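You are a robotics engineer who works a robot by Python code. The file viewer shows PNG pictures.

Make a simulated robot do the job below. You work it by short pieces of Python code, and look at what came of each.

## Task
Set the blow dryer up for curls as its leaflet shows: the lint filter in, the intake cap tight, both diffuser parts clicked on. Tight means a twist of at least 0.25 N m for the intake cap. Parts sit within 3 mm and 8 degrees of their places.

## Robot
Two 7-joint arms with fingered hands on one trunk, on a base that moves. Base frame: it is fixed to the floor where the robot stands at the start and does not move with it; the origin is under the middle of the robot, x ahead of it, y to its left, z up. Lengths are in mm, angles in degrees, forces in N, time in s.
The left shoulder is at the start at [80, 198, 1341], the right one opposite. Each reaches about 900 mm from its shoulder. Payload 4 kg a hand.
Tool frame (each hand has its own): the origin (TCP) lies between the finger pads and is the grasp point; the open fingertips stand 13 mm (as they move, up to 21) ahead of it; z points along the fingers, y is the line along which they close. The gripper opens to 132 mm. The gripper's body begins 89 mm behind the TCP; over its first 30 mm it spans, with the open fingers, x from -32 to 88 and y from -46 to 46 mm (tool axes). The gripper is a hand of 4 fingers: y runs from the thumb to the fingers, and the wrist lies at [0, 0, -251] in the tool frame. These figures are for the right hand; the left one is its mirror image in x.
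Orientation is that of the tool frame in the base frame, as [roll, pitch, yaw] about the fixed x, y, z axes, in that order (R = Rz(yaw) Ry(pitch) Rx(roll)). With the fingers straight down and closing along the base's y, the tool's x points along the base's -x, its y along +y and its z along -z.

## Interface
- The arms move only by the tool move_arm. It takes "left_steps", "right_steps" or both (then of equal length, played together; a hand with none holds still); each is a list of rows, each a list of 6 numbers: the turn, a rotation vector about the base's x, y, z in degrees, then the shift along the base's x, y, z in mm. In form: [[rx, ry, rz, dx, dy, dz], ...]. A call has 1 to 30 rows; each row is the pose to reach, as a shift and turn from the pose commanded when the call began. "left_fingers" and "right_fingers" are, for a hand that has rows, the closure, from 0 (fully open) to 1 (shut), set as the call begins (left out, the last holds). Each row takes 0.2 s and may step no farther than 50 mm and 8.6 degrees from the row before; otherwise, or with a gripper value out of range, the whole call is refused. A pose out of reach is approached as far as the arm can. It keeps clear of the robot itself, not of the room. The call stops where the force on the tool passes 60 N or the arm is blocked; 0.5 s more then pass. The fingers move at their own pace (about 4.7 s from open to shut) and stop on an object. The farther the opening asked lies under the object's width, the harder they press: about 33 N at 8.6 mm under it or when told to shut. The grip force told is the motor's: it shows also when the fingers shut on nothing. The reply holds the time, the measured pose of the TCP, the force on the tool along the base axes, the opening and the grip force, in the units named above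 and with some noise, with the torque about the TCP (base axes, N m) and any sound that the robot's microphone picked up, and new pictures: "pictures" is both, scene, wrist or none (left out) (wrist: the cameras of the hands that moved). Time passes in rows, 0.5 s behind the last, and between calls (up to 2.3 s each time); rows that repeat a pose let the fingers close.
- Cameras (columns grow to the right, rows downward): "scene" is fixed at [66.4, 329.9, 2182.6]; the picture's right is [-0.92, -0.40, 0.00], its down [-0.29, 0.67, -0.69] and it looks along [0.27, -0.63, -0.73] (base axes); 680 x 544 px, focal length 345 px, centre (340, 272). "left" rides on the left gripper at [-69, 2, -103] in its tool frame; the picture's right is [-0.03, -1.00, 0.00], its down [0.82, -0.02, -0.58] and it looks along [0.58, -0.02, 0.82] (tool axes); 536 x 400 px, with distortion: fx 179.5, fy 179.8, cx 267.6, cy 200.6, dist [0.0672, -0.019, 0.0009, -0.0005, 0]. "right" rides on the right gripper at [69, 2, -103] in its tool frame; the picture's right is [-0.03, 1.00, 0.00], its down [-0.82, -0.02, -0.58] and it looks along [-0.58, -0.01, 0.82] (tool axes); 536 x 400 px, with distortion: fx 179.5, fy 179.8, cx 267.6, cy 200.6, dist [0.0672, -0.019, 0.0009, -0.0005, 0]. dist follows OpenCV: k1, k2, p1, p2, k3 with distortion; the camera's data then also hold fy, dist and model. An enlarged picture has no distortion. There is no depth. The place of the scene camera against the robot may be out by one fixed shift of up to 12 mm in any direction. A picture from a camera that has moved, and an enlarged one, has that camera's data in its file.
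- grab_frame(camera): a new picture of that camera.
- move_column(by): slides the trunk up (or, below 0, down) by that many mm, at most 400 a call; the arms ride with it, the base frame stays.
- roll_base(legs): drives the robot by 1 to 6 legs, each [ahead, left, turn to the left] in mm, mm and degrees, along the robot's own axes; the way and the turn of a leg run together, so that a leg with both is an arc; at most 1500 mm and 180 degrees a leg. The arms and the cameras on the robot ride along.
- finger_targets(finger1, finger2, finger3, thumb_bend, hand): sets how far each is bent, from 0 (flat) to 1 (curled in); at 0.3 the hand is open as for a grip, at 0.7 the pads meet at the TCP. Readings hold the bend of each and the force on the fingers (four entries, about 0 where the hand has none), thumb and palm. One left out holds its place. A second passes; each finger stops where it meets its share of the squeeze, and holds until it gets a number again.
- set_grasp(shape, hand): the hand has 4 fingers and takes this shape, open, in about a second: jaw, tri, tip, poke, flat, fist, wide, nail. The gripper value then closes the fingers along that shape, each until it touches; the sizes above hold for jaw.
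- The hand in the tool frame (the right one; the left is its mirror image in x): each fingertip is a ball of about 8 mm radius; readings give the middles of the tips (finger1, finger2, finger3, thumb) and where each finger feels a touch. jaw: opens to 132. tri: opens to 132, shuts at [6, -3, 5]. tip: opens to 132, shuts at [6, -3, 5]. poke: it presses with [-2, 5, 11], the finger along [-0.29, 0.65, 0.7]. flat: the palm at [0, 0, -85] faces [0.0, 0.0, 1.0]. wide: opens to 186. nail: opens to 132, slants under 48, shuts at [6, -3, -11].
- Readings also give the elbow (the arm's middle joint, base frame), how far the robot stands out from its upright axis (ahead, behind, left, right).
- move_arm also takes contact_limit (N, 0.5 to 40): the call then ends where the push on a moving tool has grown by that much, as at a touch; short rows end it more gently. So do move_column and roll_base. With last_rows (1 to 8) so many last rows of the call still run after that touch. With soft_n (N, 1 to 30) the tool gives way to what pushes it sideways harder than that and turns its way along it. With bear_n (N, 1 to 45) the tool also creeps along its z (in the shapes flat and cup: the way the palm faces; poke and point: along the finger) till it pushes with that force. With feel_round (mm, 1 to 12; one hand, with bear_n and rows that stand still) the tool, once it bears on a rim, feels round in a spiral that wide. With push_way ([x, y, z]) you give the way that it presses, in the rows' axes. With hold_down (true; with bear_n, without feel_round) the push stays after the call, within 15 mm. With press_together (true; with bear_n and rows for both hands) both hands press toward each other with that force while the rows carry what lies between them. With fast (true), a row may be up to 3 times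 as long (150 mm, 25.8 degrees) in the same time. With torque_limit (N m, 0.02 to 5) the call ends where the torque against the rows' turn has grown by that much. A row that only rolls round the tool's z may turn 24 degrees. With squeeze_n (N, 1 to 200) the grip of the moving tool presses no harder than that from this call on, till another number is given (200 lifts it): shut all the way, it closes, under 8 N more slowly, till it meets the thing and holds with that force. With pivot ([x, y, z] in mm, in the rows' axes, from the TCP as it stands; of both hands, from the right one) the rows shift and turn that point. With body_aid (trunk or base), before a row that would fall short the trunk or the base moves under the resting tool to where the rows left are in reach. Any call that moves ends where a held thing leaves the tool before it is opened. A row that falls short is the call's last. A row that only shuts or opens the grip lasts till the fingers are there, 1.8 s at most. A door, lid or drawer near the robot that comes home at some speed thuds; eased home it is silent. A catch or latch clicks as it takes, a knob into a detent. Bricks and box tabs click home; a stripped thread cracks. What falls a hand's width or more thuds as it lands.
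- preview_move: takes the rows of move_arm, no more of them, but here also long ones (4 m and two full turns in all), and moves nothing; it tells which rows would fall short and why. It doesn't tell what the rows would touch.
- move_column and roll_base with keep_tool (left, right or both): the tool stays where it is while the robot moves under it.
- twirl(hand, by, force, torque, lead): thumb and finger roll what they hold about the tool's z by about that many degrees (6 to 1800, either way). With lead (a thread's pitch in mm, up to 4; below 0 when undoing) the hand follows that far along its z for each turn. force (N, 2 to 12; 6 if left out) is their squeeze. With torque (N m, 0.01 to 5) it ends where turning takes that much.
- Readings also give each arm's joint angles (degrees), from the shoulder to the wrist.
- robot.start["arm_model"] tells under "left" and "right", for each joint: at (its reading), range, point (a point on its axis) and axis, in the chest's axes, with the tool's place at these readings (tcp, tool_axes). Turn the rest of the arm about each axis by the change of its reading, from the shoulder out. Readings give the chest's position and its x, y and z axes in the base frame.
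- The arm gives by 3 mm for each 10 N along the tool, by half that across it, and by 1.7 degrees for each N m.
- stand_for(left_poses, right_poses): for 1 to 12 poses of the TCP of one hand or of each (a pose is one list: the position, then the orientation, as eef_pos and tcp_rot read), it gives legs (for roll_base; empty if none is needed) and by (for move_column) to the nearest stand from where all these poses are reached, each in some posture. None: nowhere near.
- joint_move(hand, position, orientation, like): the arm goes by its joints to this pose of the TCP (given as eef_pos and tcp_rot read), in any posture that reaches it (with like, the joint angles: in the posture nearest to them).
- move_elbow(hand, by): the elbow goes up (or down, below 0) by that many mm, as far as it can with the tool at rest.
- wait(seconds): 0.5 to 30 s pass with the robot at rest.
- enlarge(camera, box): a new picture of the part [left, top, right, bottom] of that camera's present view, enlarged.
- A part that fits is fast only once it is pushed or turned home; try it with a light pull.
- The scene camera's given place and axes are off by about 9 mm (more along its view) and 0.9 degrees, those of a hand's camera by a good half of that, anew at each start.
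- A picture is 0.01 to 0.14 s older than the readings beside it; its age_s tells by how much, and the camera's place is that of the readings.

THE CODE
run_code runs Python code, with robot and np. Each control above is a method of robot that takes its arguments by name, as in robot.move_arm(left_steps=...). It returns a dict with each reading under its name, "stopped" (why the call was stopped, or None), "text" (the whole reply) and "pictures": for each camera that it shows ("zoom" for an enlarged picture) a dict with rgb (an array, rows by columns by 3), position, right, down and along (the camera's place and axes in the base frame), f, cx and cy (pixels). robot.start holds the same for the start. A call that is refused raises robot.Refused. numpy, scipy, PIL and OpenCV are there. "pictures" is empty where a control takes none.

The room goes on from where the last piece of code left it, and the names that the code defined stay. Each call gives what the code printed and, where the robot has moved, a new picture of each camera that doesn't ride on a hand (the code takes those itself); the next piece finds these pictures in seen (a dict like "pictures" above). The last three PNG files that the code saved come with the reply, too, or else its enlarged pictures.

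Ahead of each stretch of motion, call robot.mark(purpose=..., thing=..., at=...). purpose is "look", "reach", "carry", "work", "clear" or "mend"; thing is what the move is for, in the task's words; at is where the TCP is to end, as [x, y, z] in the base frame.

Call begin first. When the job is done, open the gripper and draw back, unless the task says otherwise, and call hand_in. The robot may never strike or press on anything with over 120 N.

Request:
begin()

```text
The code runs in /workdir/runs/start0.
t: 0.0
left_eef_pos: [372.5, 111.4, 985.6]
left_tcp_rot: [180.0, 0.0, -179.9]
left_ft_force: [-0.4, 0.6, 0.5]
left_torque: [0.03, -0.03, 0.0]
left_gripper_width: 132.1
left_grasp_force: 0.1
left_shape: jaw
left_bend: [0.3, 0.3, 0.3, 0.3]
left_finger forces: [0.0, 0.0, 0.0, 0.1, 0.0, 0.0]
left_fingertips: [[-17.7, 73.7, 5.6], [18.1, 74.2, 5.3], [18.5, -73.9, 5.0], [-17.9, -73.6, 5.8]]
left_joint angles: [-16.5, -49.1, 92.5, 73.2, 110.8, 158.5, -142.7]
left_elbow: [93.7, 193.7, 1134.8]
right_eef_pos: [393.4, -235.2, 986.6]
right_tcp_rot: [-180.0, -0.1, -180.0]
right_ft_force: [0.8, 0.1, -0.3]
right_torque: [0.03, -0.01, 0.01]
right_gripper_width: 131.7
right_grasp_force: 0.1
right_shape: jaw
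right_bend: [0.3, 0.3, 0.3, 0.3]
right_finger forces: [0.1, 0.1, 0.0, 0.0, 0.0, 0.1]
right_fingertips: [[17.8, 74.7, 4.5], [-17.7, 74.4, 5.1], [-17.5, -74.3, 5.0], [17.5, -74.2, 5.1]]
right_joint angles: [6.9, -43.5, 88.8, 72.8, 105.8, 163.9, 8.9]
right_elbow: [107.9, -199.2, 1127.3]
trunk travel left (down, up): [-751.0, 89.0]
robot x, y, heading: [-0.1, -0.9, 0.2]
stands out: [467.0, 275.0, 301.0, 318.0]
chest position: [0.8, -0.0, 1340.8]
chest axes: [[1.0, 0.0, -0.0011], [0.0, 1.0, 0.0002], [0.0011, -0.0002, 1.0]]
at 0 s; pictures: scene
```

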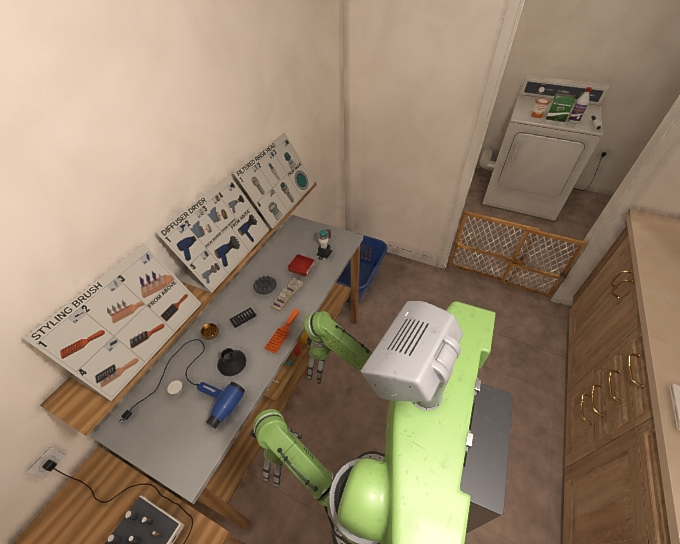

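```python
r=robot.enlarge(camera="scene", box=[150,170,280,300])
r2=robot.enlarge(camera="scene", box=[150,310,280,440])
r3=robot.enlarge(camera="scene", box=[215,225,345,355])
print(r['text'])
print(robot.start.keys())
print(robot.start['arm_model'])
for k,v in robot.start['pictures']['scene'].items():
    if k!='rgb': print(k,v)
print(r['pictures']['zoom']['rgb'].shape)
```

```text
4.18 times; it has an f, cx and cy of its own
dict_keys(['stopped', 'text', 't', 'left_eef_pos', 'left_tcp_rot', 'left_ft_force', 'left_torque', 'left_gripper_width', 'left_grasp_force', 'left_shape', 'left_bend', 'left_finger forces', 'left_fingertips', 'left_joint angles', 'left_elbow', 'right_eef_pos', 'right_tcp_rot', 'right_ft_force', 'right_torque', 'right_gripper_width', 'right_grasp_force', 'right_shape', 'right_bend', 'right_finger forces', 'right_fingertips', 'right_joint angles', 'right_elbow', 'trunk travel left (down, up)', 'robot x, y, heading', 'stands out', 'chest position', 'chest axes', 'pictures', 'arm_model'])
{'left': {'at': [-16.49, -49.06, 92.52, 73.16, 110.83, 158.49, -142.68], 'range': [[-107.0, 107.0], [-66.0, 124.0], [-26.0, 95.0], [2.0, 147.0], [-164.0, 164.0], [-164.0, 164.0], [-172.0, 172.0]], 'point': [[78.5, 197.8, 100.2], [78.6, 197.8, 0.2], [-43.0, 233.8, -110.0], [93.0, 193.6, -207.0], [192.2, 164.2, -195.3], [369.9, 111.5, -102.1], [370.0, 111.5, -172.1]], 'axis': [[-0.0011, 0.0002, 1.0], [-0.2839, -0.9589, -0.0001], [-0.2839, -0.9589, -0.0001], [-0.2839, -0.9589, -0.0001], [-0.8567, 0.2537, -0.449], [-0.6896, 0.5253, 0.4986], [-0.0016, 0.0009, 1.0]], 'slides': [False, False, False, False, False, False, False], 'tcp': [370.3, 111.3, -353.5], 'tool_axes': [[-1.0, -0.0003, -0.0016], [-0.0003, 1.0, -0.0009], [0.0016, -0.0009, -1.0]]}, 'right': {'at': [6.89,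 -43.51, 88.81, 72.75, 105.83, 163.86, 8.94], 'range': [[-107.0, 107.0], [-66.0, 124.0], [-26.0, 95.0], [2.0, 147.0], [-164.0, 164.0], [-164.0, 164.0], [-172.0, 172.0]], 'point': [[78.5, -197.2, 100.3], [78.6, -197.3, 0.3], [-36.1, -183.4, -121.7], [107.7, -200.8, -214.0], [210.0, -213.2, -199.8], [391.7, -235.1, -102.0], [391.8, -235.1, -172.0]], 'axis': [[0.0011, -0.0002, -1.0], [-0.1199, -0.9928, 0.0001], [-0.1199, -0.9928, 0.0001], [-0.1199, -0.9928, 0.0001], [0.8757, -0.1057, 0.4712], [0.856, 0.1344, -0.4991], [0.0012, -0.0002, -1.0]], 'slides': [False, False, False, False, False, False, False], 'tcp': [392.0, -235.1, -353.4], 'tool_axes': [[-1.0, 0.0, -0.0012], [0.0, 1.0, -0.0002], [0.0012, -0.0002, -1.0]]}}
position [  66.4  329.9 2182.6]
right [-0.918  -0.3965  0.    ]
down [-0.2888  0.6686 -0.6853]
along [ 0.2717 -0.6291 -0.7283]
f 344.9
cx 340.0
cy 272.0
age_s 0.084
(544, 680, 3)
at 0 s; pictures: 002_zoom.png, 003_zoom.png, 004_zoom.png
```

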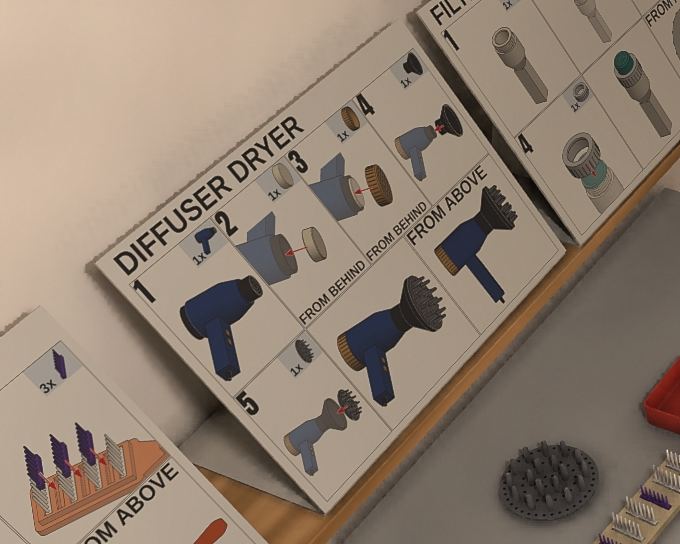

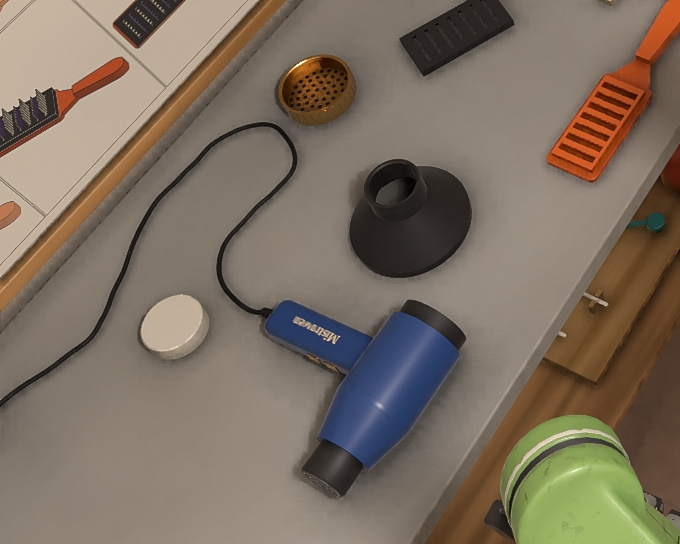

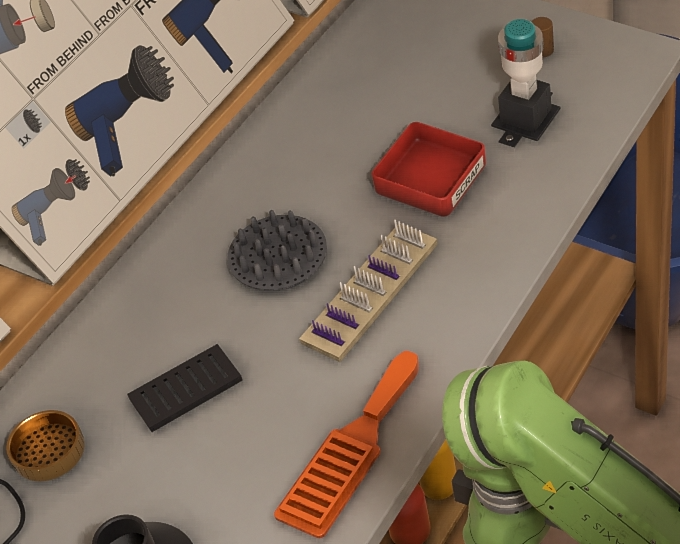

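```python
from PIL import Image
import cv2
def save(p,name,scale=1):
    im=Image.fromarray(p['rgb'] if isinstance(p,dict) else p)
    if scale!=1: im=im.resize((int(im.width*scale),int(im.height*scale)),Image.LANCZOS)
    im.save(name)
def zoom(cam,box):
    return robot.enlarge(camera=cam, box=box)['pictures']['zoom']
a=zoom("scene",[180,175,250,235]); save(a,'a.png',1.6)
b=zoom("scene",[195,215,265,290]); save(b,'b.png',1.6)
L=robot.grab_frame(camera='left')['pictures']['left']; R=robot.grab_frame(camera='right')['pictures']['right']
save(np.hstack([L['rgb'],R['rgb']]),'c.png',1.5)
print({k:v for k,v in L.items() if k!='rgb'})
```

```text
{'position': array([ 441.4,  114.4, 1090.2]), 'right': array([ 0.0252, -0.9997,  0.0018]), 'down': array([-0.8164, -0.0195,  0.5772]), 'along': array([-0.577 , -0.016 , -0.8165]), 'f': 179.5, 'cx': 267.6, 'cy': 200.6, 'fy': 179.8, 'dist': array([ 0.0672, -0.019 ,  0.0009, -0.0005,  0.    ]), 'model': 'radial', 'age_s': 0.083}
at 0 s; pictures: a.png, b.png, c.png
```

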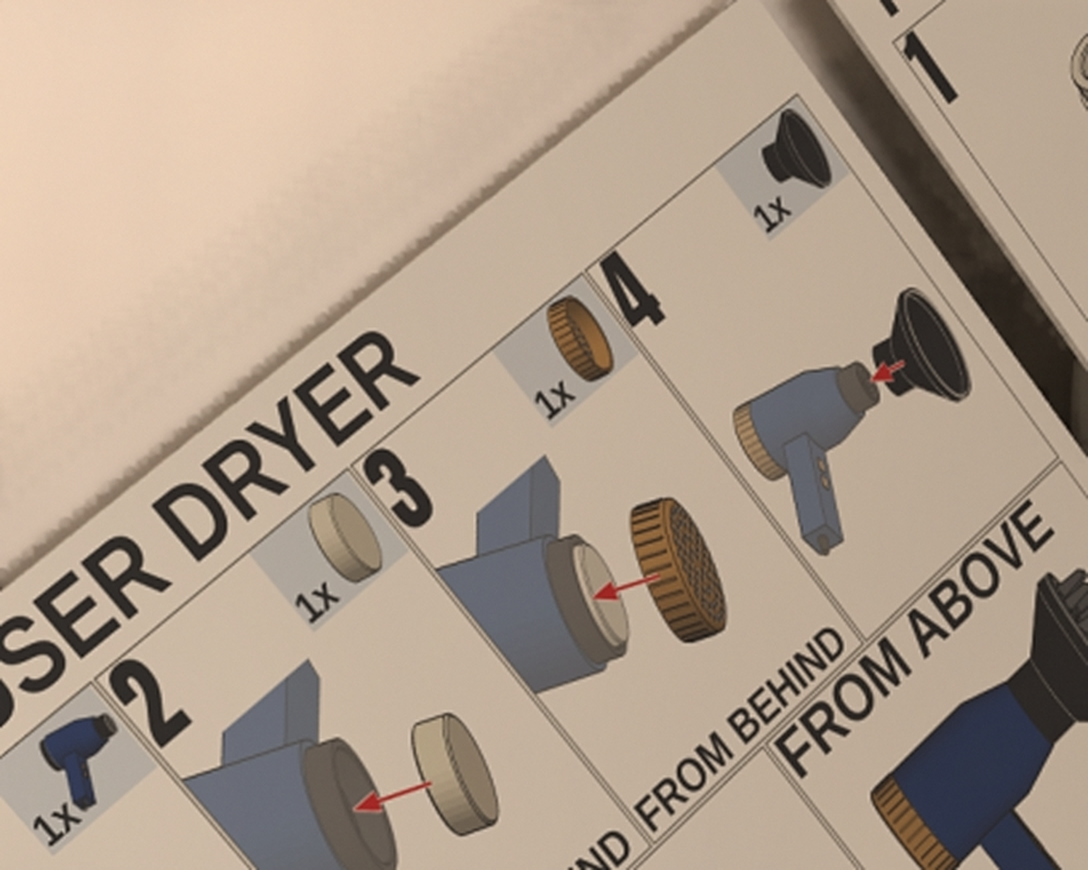

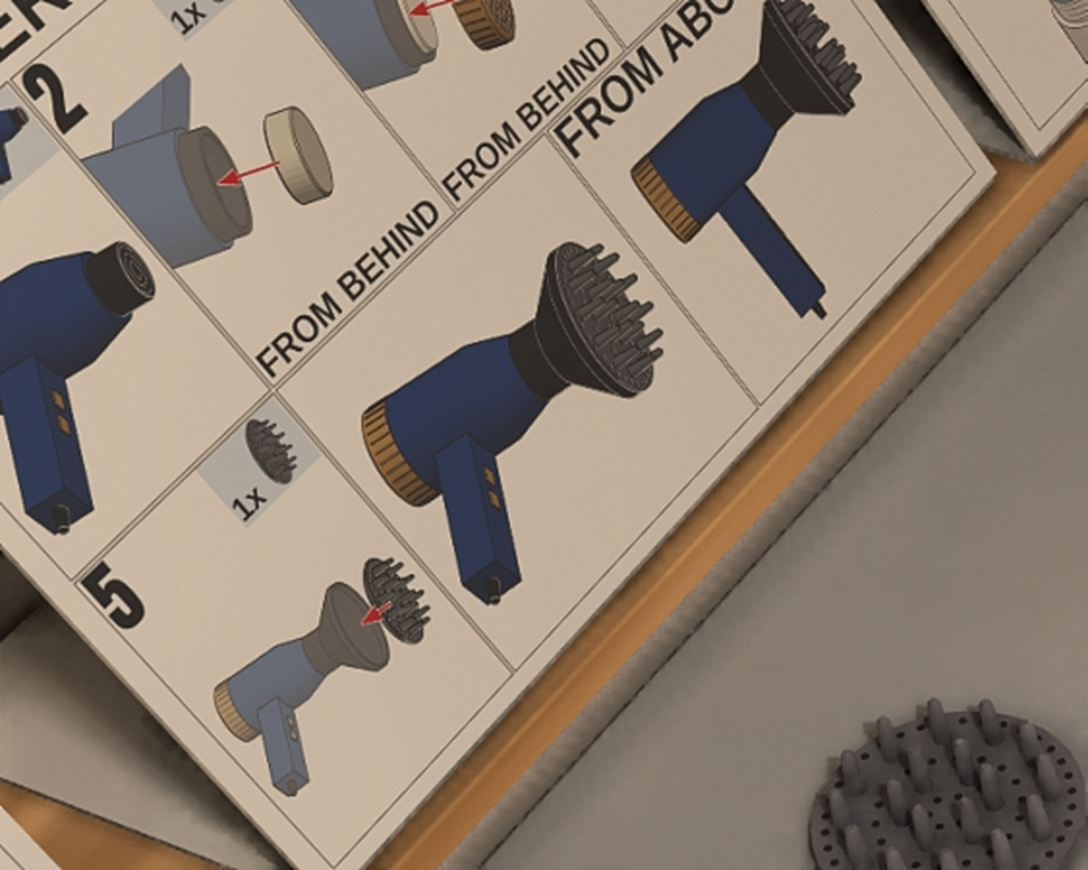

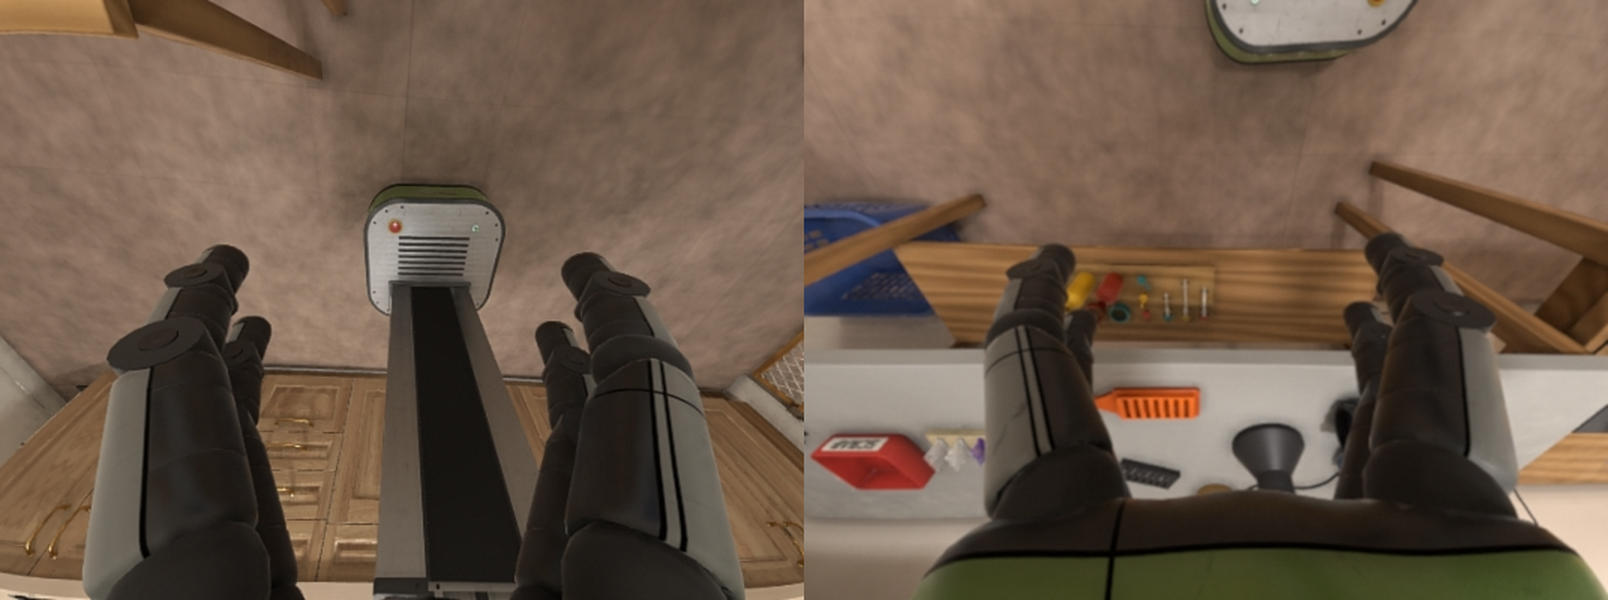

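```python
from scipy.spatial.transform import Rotation as Rot
from scipy.optimize import least_squares
np.set_printoptions(precision=2,suppress=True,linewidth=150)
def ray(p,u,v):
    if 'dist' in p and p.get('dist') is not None and np.any(np.array(p['dist'])!=0):
        K=np.array([[p['f'],0,p['cx']],[0,p.get('fy',p['f']),p['cy']],[0,0,1.]])
        x,y=cv2.undistortPoints(np.array([[[u,v]]],float),K,np.array(p['dist'],float))[0,0]
    else:
        x=(u-p['cx'])/p['f']; y=(v-p['cy'])/p.get('fy',p['f'])
    d=x*np.array(p['right'])+y*np.array(p['down'])+np.array(p['along'])
    return np.array(p['position'],float),d/np.linalg.norm(d)
def proj(p,X):
    X=np.atleast_2d(np.array(X,float))-np.array(p['position'])
    c=np.stack([X@np.array(p['right']),X@np.array(p['down']),X@np.array(p['along'])],1)
    x=c[:,0]/c[:,2]; y=c[:,1]/c[:,2]
    if 'dist' in p and p.get('dist') is not None:
        k1,k2,p1,p2,k3=p['dist']; r2=x*x+y*y; s=1+k1*r2+k2*r2**2+k3*r2**3
        x,y=x*s+2*p1*x*y+p2*(r2+2*x*x), y*s+p1*(r2+2*y*y)+2*p2*x*y
    return np.stack([p['f']*x+p['cx'],p.get('fy',p['f'])*y+p['cy']],1)
def onz(p,u,v,z):
    o,d=ray(p,u,v); return o+d*(z-o[2])/d[2]
def tri(obs):
    A=np.zeros((3,3));b=np.zeros(3);rs=[]
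    for p,u,v in obs:
        o,d=ray(p,u,v);M=np.eye(3)-np.outer(d,d);A+=M;b+=M@o;rs.append((o,M))
    X=np.linalg.solve(A,b)
    return X,[round(float(np.linalg.norm(M@(X-o))),1) for o,M in rs]
S0=robot.start['pictures']['scene']
R1=zoom('right',[180,220,380,340]); save(R1,'a.png',1.5)
R2=zoom('right',[0,220,160,340]); save(R2,'b.png',1.5)
S1=zoom('scene',[200,295,310,383]); save(S1,'c.png',1.5)
print({k:v for k,v in R1.items() if k!='rgb'},R1['rgb'].shape)
```

```text
{'position': array([ 323.8, -232.4, 1091.8]), 'right': array([0.03, 1.  , 0.  ]), 'down': array([ 0.82, -0.02,  0.58]), 'along': array([ 0.58, -0.01, -0.82]), 'f': 490.5, 'cx': 235.5, 'cy': -12.1, 'age_s': 0.078} (396, 536, 3)
at 0 s; pictures: a.png, b.png, c.png
```

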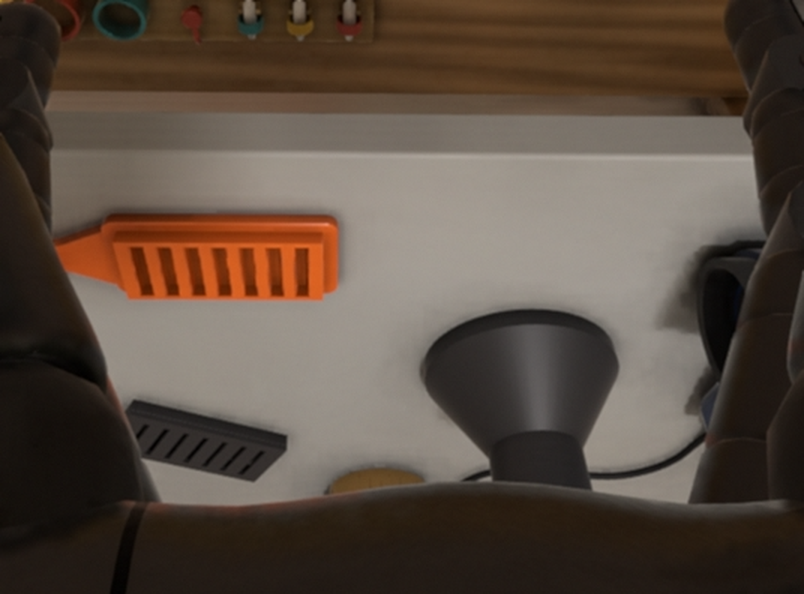

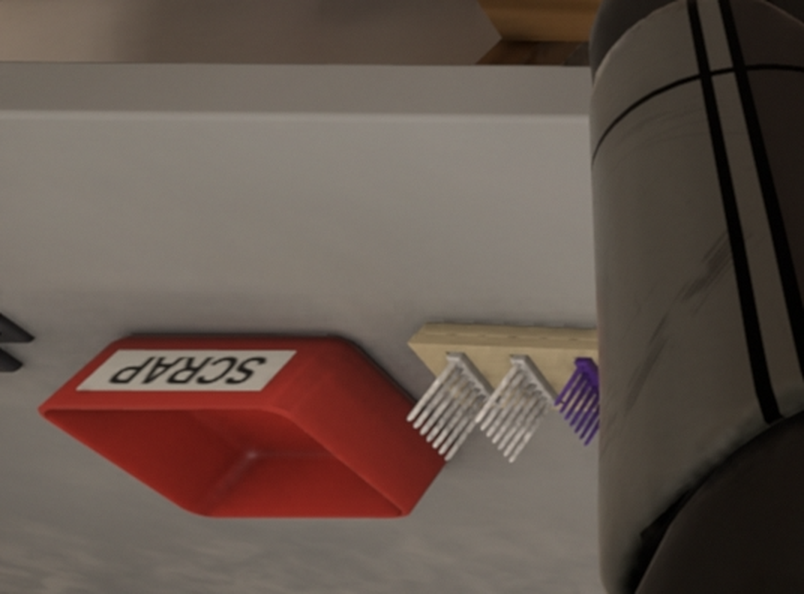

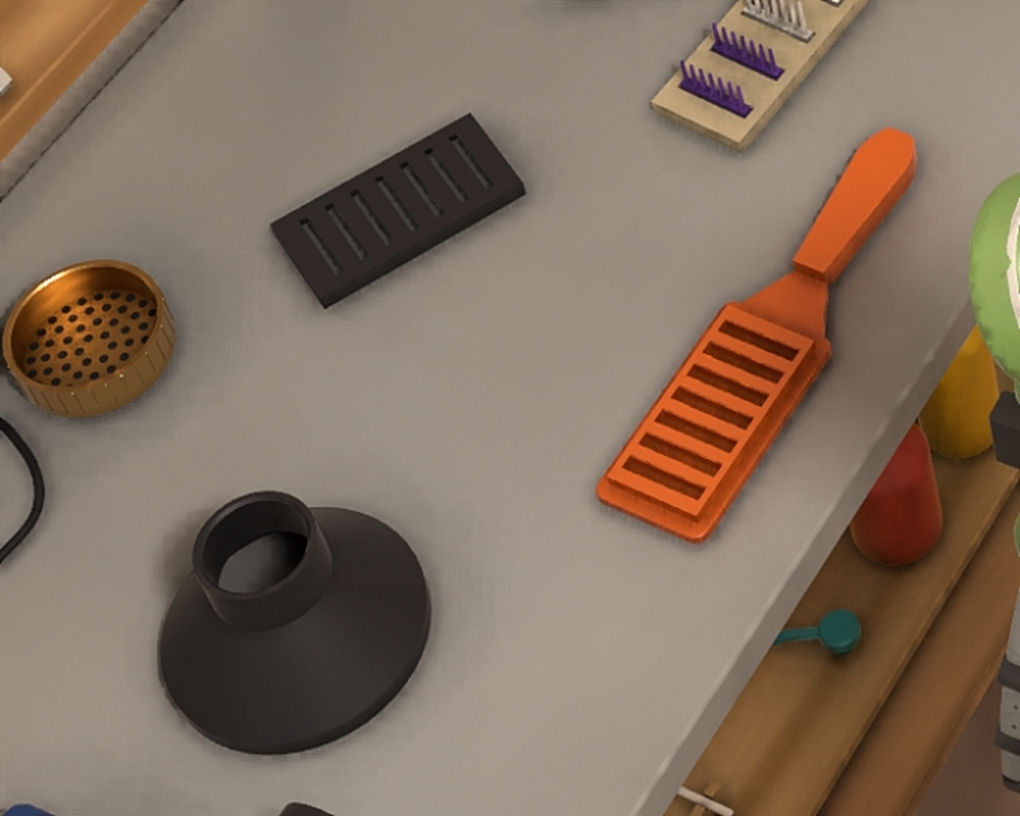

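```python
pairs=[((323,239),(699,514)),((322,298),(608,474)),((113,241),(815,340)),((128,298),(727,304)),((288,446),(325,301)),((255,480),(271,226)),((127,413),(525,187))]
for a,b in pairs:
    print(tri([(R1,a[0]/1.5,a[1]/1.5),(S1,b[0]/1.5,b[1]/1.5)]))
# table edge
for z in (820,840,860,880,900):
    print(z,onz(R1,100/1.5,150/1.5,z),onz(R1,700/1.5,155/1.5,z),onz(S1,634/1.5,812/1.5,z),onz(S1,965/1.5,305/1.5,z))
```

```text
(array([ 619.58, -257.3 ,  883.75]), [4.3, 4.3])
(array([ 670.44, -260.09,  881.67]), [3.8, 3.8])
(array([ 617.96, -357.91,  884.13]), [6.6, 6.6])
(array([ 668.34, -361.11,  881.62]), [6.0, 6.0])
(array([ 852.34, -291.7 ,  874.32]), [3.6, 3.6])
(array([ 903.36, -318.46,  874.41]), [3.2, 3.2])
(array([ 800.15, -387.52,  875.89]), [3.7, 3.7])
820 [ 623.57 -376.59  820.  ] [635.72 -51.92 820.  ] [ 597.9  -147.85  820.  ] [ 586.78 -448.38  820.  ]
840 [ 601.51 -365.98  840.  ] [612.77 -65.2  840.  ] [ 590.1  -140.83  840.  ] [ 579.14 -436.96  840.  ]
860 [ 579.45 -355.37  860.  ] [589.82 -78.48 860.  ] [ 582.3  -133.82  860.  ] [ 571.5  -425.53  860.  ]
880 [ 557.39 -344.76  880.  ] [566.87 -91.76 880.  ] [ 574.5  -126.81  880.  ] [ 563.86 -414.11  880.  ]
900 [ 535.34 -334.15  900.  ] [ 543.91 -105.04  900.  ] [ 566.7 -119.8  900. ] [ 556.23 -402.68  900.  ]
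at 0 s; pictures: none, as the robot has not moved
```

```python
D1=zoom('scene',[187,375,257,431]); save(D1,'a.png',1.6)
D2=zoom('scene',[190,318,265,378]); save(D2,'b.png',1.6)
D3=zoom('scene',[245,270,285,302]); save(D3,'c.png',1.6)
print(D1['f'],D2['f'],D3['f'],D3['rgb'].shape)
```

```text
3350.3 3126.9 5518.1 (544, 680, 3)
at 0 s; pictures: a.png, b.png, c.png
```

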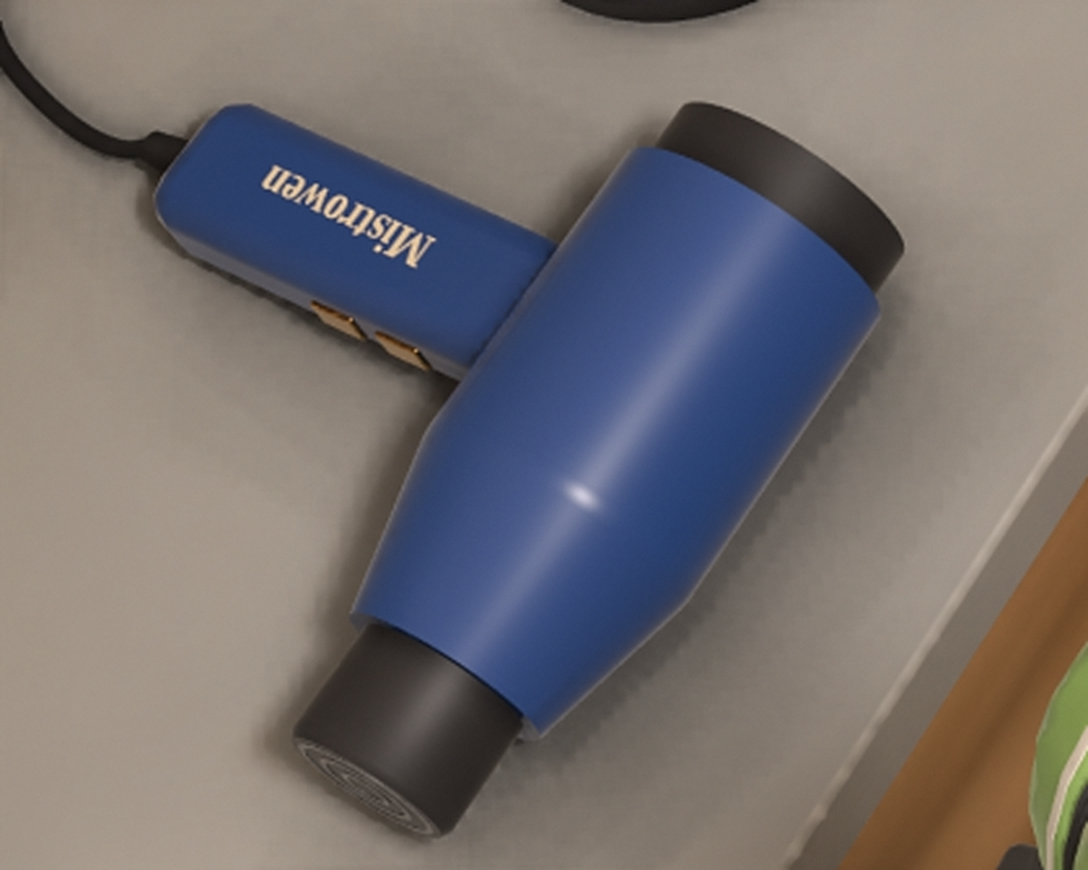

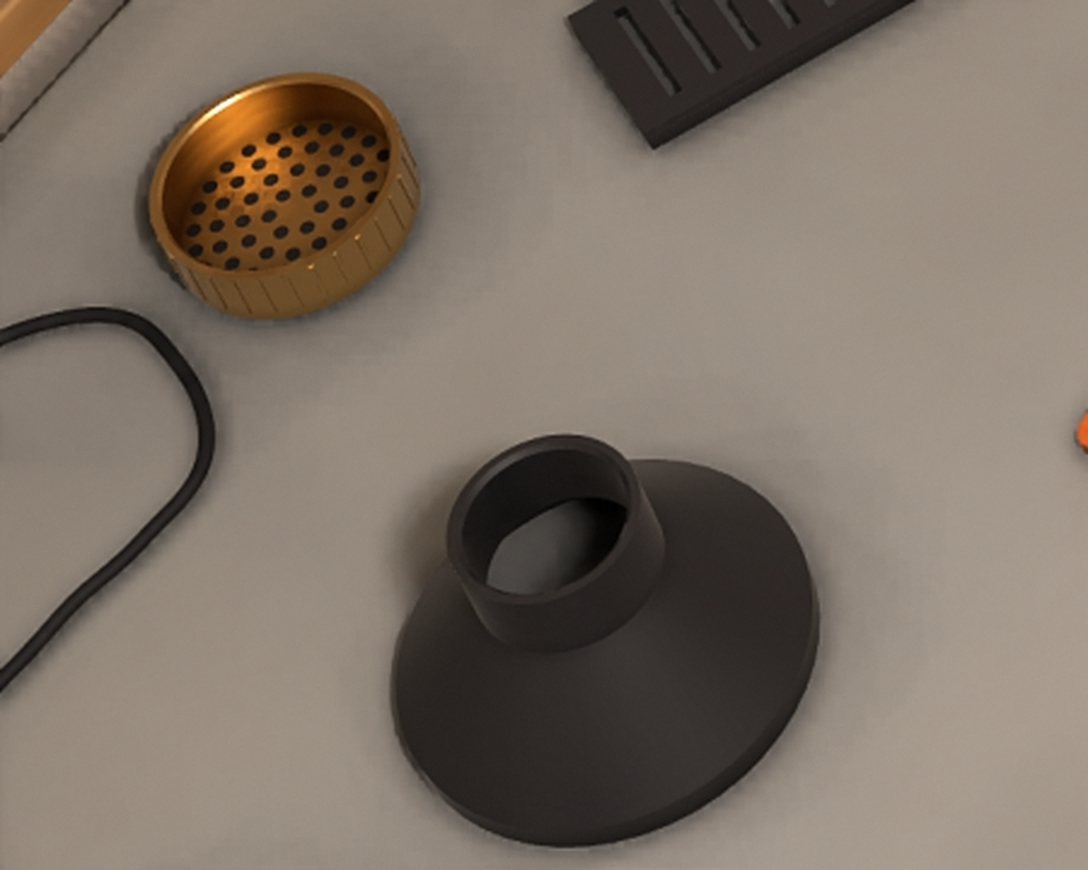

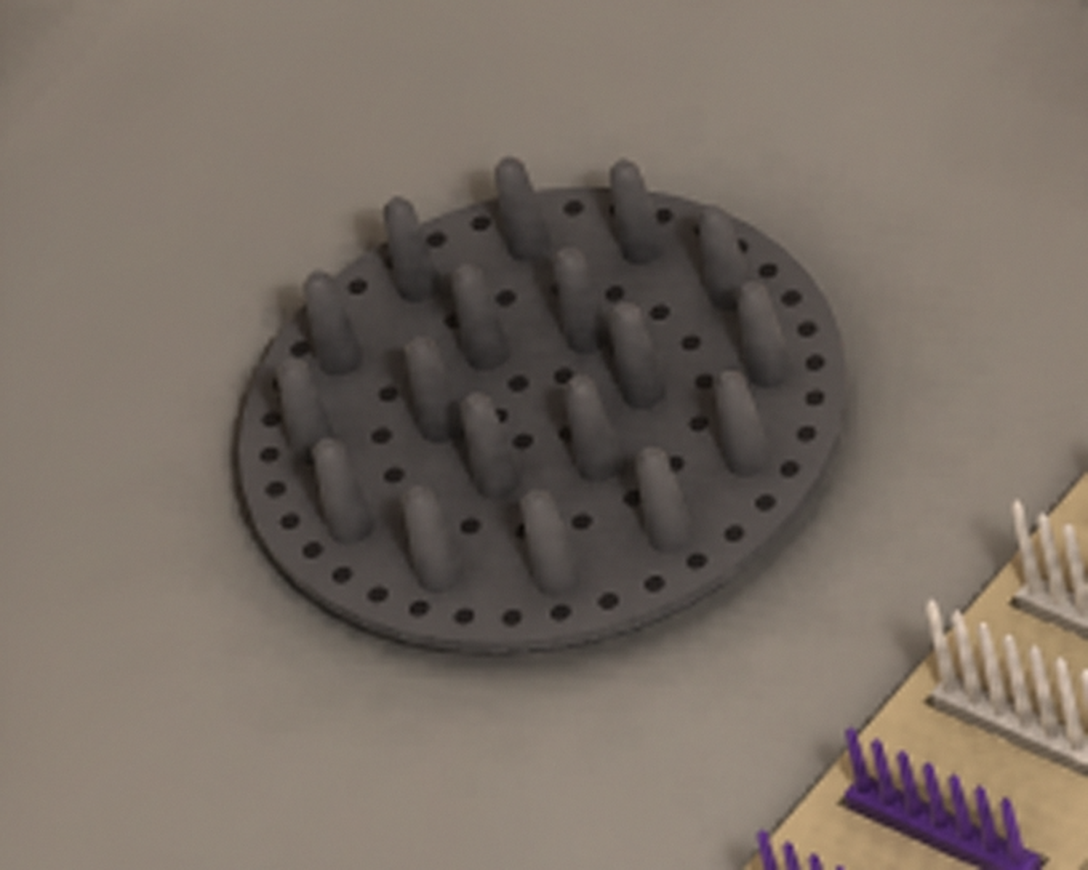

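```python
ZT=867
def circ(p,pts,z,s=1):
    P=np.array([onz(p,u/s,v/s,z)[:2] for u,v in pts])
    A=np.c_[2*P,np.ones(len(P))];sol=np.linalg.lstsq(A,(P**2).sum(1),rcond=None)[0]
    c=sol[:2];r=np.sqrt(sol[2]+c@c)
    return c,round(2*r,1),np.round(np.linalg.norm(P-c,axis=1)-r,1)
print('cap bottom',circ(D2,[(185,285),(230,313),(275,319),(330,305),(380,272),(412,228),(419,195)],ZT,1.6))
for h in (18,22,26): print('cap top',h,circ(D2,[(150,205),(175,140),(240,90),(310,73),(370,92),(402,150),(380,213),(320,260),(245,279),(180,260)],ZT+h,1.6))
print('bowl bottom',circ(D2,[(398,740),(450,812),(570,847),(690,817),(775,745),(819,640)],ZT,1.6))
for h in (60,70,80): print('bowl top',h,circ(D2,[(447,540),(470,480),(520,444),(570,434),(615,452),(638,500),(615,555),(570,590),(520,603),(470,587)],ZT+h,1.6))
for h in (40,50): print('bowl neck',h,circ(D2,[(485,628),(545,651),(610,635),(650,595),(665,550)],ZT+h,1.6))
print('plate',circ(D3,[(238,450),(275,335),(440,215),(590,187),(760,230),(845,370),(790,510),(660,608),(500,642),(340,605)],ZT+6,1.6))
# dryer
zc=ZT+37
for n,(a,b) in dict(rear=((686,104),(904,248)),rearblue=((640,149),(880,310)),taper=((428,430),(688,603)),front=((352,613),(538,738)),noz=((295,735),(447,834))).items():
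    A=onz(D1,a[0]/1.6,a[1]/1.6,zc);B=onz(D1,b[0]/1.6,b[1]/1.6,zc)
    o,d1=ray(D1,a[0]/1.6,a[1]/1.6);o,d2=ray(D1,b[0]/1.6,b[1]/1.6)
    M=(A+B)/2
    print(n,M,np.linalg.norm(d1-d2)*np.linalg.norm(M-o))
for n,a in dict(h1=(245,104),h2=(157,205),h3=(555,245),h4=(475,365),b1=(335,320),b2=(400,352),cord=(140,152)).items():
    print(n,onz(D1,a[0]/1.6,a[1]/1.6,ZT+35),onz(D1,a[0]/1.6,a[1]/1.6,ZT+15))
D4=zoom('scene',[155,372,195,404]); save(D4,'a.png',1.6)
D5=zoom('scene',[100,325,230,430]); save(D5,'b.png',1.6)
D6=zoom('scene',[170,225,230,285]); save(D6,'c.png',1.6)
```

```text
cap bottom (array([ 942.69, -231.11]), np.float64(74.2), array([ 0.2, -0.4,  0.1,  0.1, -0. ,  0.1, -0.1]))
cap top 18 (array([ 945.4 , -233.09]), np.float64(74.7), array([ 0.3, -0.2, -0.3,  0.4, -0.2, -0. ,  0.3, -0.3, -0.1,  0. ]))
cap top 22 (array([ 942.69, -231.35]), np.float64(74.5), array([ 0.3, -0.2, -0.3,  0.4, -0.2, -0. ,  0.3, -0.3, -0.1,  0. ]))
cap top 26 (array([ 939.98, -229.62]), np.float64(74.2), array([ 0.3, -0.2, -0.3,  0.4, -0.2, -0. ,  0.3, -0.3, -0.1,  0. ]))
bowl bottom (array([ 765.24, -145.33]), np.float64(120.9), array([ 0.4, -0.3, -0.5,  0.6,  0.3, -0.4]))
bowl top 60 (array([ 775.69, -151.28]), np.float64(52.7), array([-0.2, -0.3, -0.1,  0.5,  0. ,  0.1, -0.4, -0.2,  0.4,  0.3]))
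bowl top 70 (array([ 770.04, -147.45]), np.float64(52.2), array([-0.2, -0.3, -0.1,  0.5,  0. ,  0.1, -0.4, -0.2,  0.4,  0.3]))
bowl top 80 (array([ 764.39, -143.62]), np.float64(51.8), array([-0.2, -0.3, -0.1,  0.5,  0. ,  0.1, -0.4, -0.2,  0.4,  0.3]))
bowl neck 40 (array([ 771.14, -149.1 ]), np.float64(54.3), array([ 0.1, -0.4,  0.4, -0.1, -0. ]))
bowl neck 50 (array([ 765.62, -145.34]), np.float64(53.9), array([ 0.1, -0.4,  0.4, -0.1, -0. ]))
plate (array([ 866.43, -569.19]), np.float64(118.3), array([-0.1, -0. , -0.4, -0. ,  0.7, -0. , -0.8,  0.2,  0.3,  0.2]))
rear [665.01 -58.71 904.  ] 65.10249070563742
rearblue [664.97 -43.66 904.  ] 71.51247474092554
taper [667.52  35.   904.  ] 74.43041616897102
front [668.84  76.27 904.  ] 52.35650896988149
noz [669.05 103.3  904.  ] 41.79328144287721
h1 [804.15 -20.16 902.  ] [815.67 -25.62 882.  ]
h2 [807.07  10.06 902.  ] [818.64   5.07 882.  ]
h3 [709.77 -20.71 902.  ] [719.81 -26.19 882.  ]
h4 [709.15  12.08 902.  ] [719.19   7.12 882.  ]
b1 [747.66  16.44 902.  ] [758.3   11.55 882.  ]
b2 [727.98  16.68 902.  ] [738.31  11.79 882.  ]
cord [820.1    0.59 902.  ] [831.87  -4.55 882.  ]
at 0 s; pictures: a.png, b.png, c.png
```

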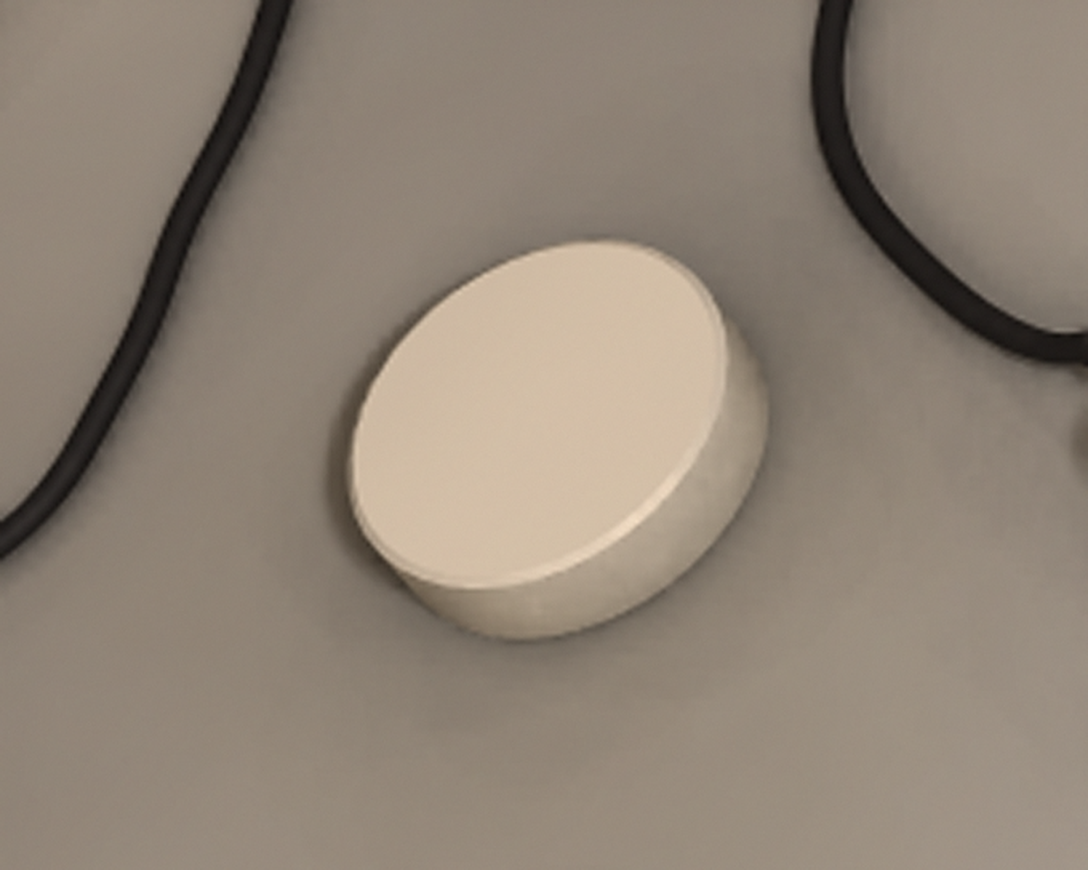

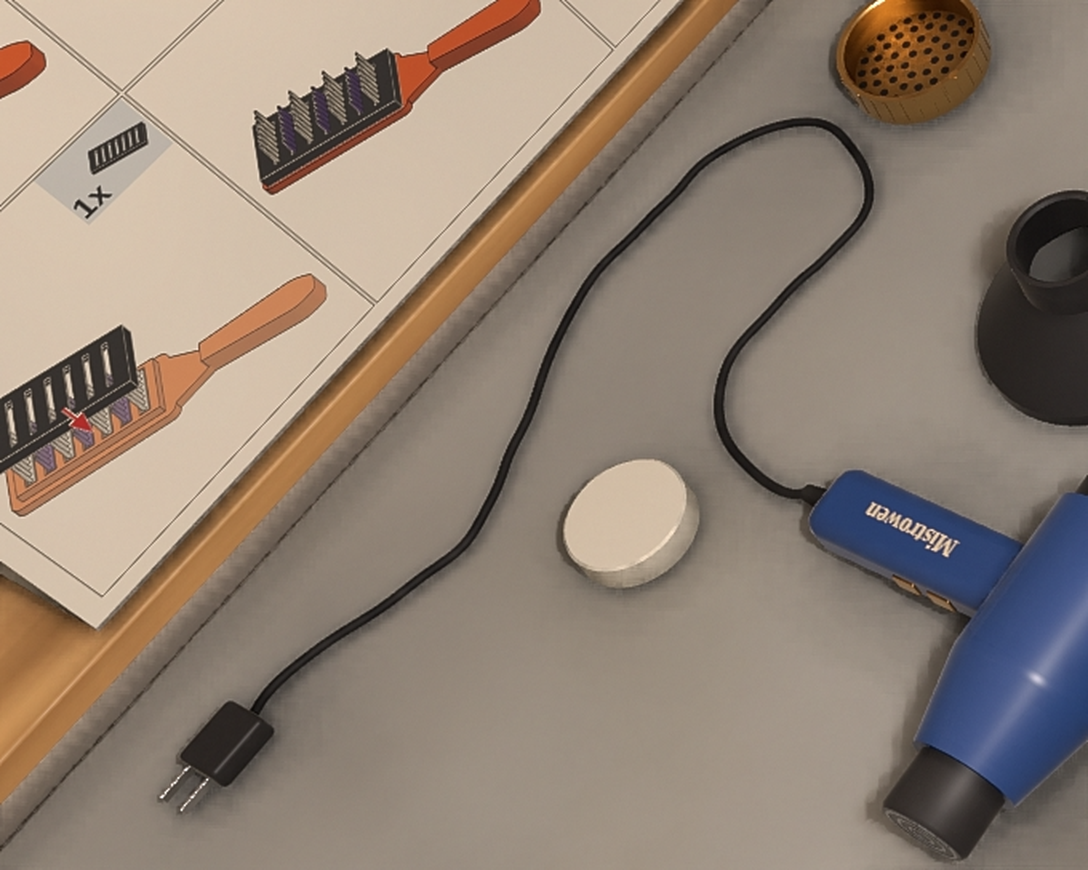

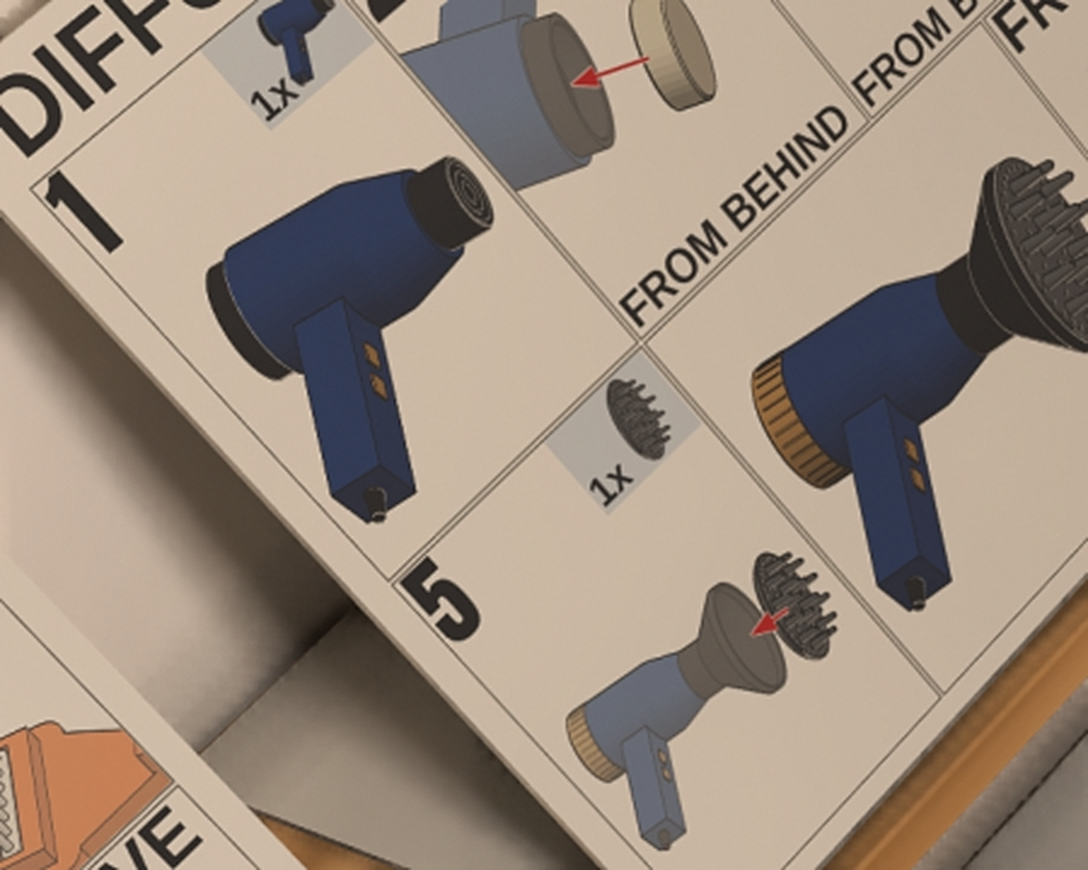

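```python
print('filter bottom',circ(D4,[(440,615),(520,640),(600,627),(690,570),(750,490),(770,410)],ZT,1.6))
for h in (14,16,18,20): print('filter top',h,circ(D4,[(350,470),(380,375),(470,280),(590,240),(680,262),(727,350),(700,455),(620,540),(490,588),(400,567)],ZT+h,1.6))
for a in [(800,493),(720,410),(780,305),(868,190),(810,122),(700,165),(590,280),(500,480),(455,550),(260,710),(225,745),(170,805),(0,850),(400,430),(770,15)]:
    print(a,onz(D5,a[0]/1.6,a[1]/1.6,ZT+3))
# table corners
for a in [(92,435),(193,501),(362,236),(295,215)]: print(onz(S0,*a,ZT))
# plate pins
for h in (25,28,31,34):
    print(h,circ(D3,[(398,205),(510,165),(624,167),(713,215),(752,290),(728,378),(652,455),(537,497),(418,493),(327,447),(293,368),(320,280)],ZT+h,1.6), circ(D3,[(467,272),(570,256),(624,310),(580,384),(477,400),(422,345)],ZT+h,1.6)[:2])
print(circ(D3,[(574,208),(665,216),(768,271),(815,362),(790,469),(696,561),(561,612),(419,608),(312,550),(270,455),(300,349),(436,239)],ZT+6,1.6))
A1=zoom('scene',[212,232,244,266]); save(A1,'a.png',1.6)
A2=zoom('scene',[232,208,266,242]); save(A2,'b.png',1.6)
A3=zoom('scene',[192,198,232,232]); save(A3,'c.png',1.6)
```

```text
filter bottom (array([899.64,  37.13]), np.float64(55.3), array([-0.1, -0. ,  0.2, -0.1, -0.2,  0.2]))
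filter top 14 (array([902.75,  35.93]), np.float64(55.6), array([-0.1, -0.5,  0.1,  0.2,  0.2, -0.3, -0.1, -0. ,  0.2,  0.2]))
filter top 16 (array([901.47,  36.38]), np.float64(55.6), array([-0.1, -0.5,  0.1,  0.2,  0.2, -0.3, -0.1, -0. ,  0.2,  0.2]))
filter top 18 (array([900.18,  36.83]), np.float64(55.5), array([-0.1, -0.5,  0.1,  0.2,  0.2, -0.3, -0.1, -0. ,  0.2,  0.2]))
filter top 20 (array([898.9 ,  37.28]), np.float64(55.4), array([-0.1, -0.5,  0.1,  0.2,  0.2, -0.3, -0.1, -0. ,  0.2,  0.2]))
(800, 493) [840.26  -8.46 870.  ]
(720, 410) [904.78 -27.4  870.  ]
(780, 305) [915.51 -84.91 870.  ]
(868, 190) [ 917.29 -156.29  870.  ]
(810, 122) [ 972.15 -177.43  870.  ]
(700, 165) [1008.02 -133.39  870.  ]
(590, 280) [1013.75  -57.79  870.  ]
(500, 480) [977.91  43.79 870.  ]
(455, 550) [972.1  79.5 870. ]
(260, 710) [998.23 173.36 870.  ]
(225, 745) [1000.5   191.57  870.  ]
(170, 805) [1002.24  221.2   870.  ]
(0, 850) [1055.83  265.48  870.  ]
(400, 430) [1041.64   43.17  870.  ]
(770, 15) [1036.98 -223.51  870.  ]
[1060.81  294.87  867.  ]
[590.29 311.91 867.  ]
[  553.74 -1120.73   867.  ]
[ 1005.87 -1141.47   867.  ]
25 (array([ 869.41, -572.51]), np.float64(88.8), array([-0.3, -0. ,  0.6,  0.2,  0.2, -0.6, -0.2, -0.1,  0.1,  0.8,  0. , -0.7])) (array([ 869.46, -572.72]), np.float64(39.5))
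28 (array([ 867.54, -570.41]), np.float64(88.6), array([-0.3, -0. ,  0.6,  0.2,  0.2, -0.6, -0.2, -0.1,  0.1,  0.8,  0. , -0.7])) (array([ 867.6 , -570.62]), np.float64(39.4))
31 (array([ 865.67, -568.31]), np.float64(88.4), array([-0.3, -0. ,  0.6,  0.2,  0.2, -0.6, -0.2, -0.1,  0.1,  0.8,  0. , -0.7])) (array([ 865.73, -568.52]), np.float64(39.3))
34 (array([ 863.81, -566.21]), np.float64(88.2), array([-0.3, -0. ,  0.6,  0.2,  0.2, -0.6, -0.2, -0.1,  0.1,  0.8,  0. , -0.7])) (array([ 863.86, -566.43]), np.float64(39.2))
(array([ 866.31, -569.39]), np.float64(106.6), array([ 0. ,  0.5,  0.2, -0. , -0.3, -0.4,  0. ,  0.4,  0.5, -0.1, -0.5, -0.3]))
at 0 s; pictures: a.png, b.png, c.png
```

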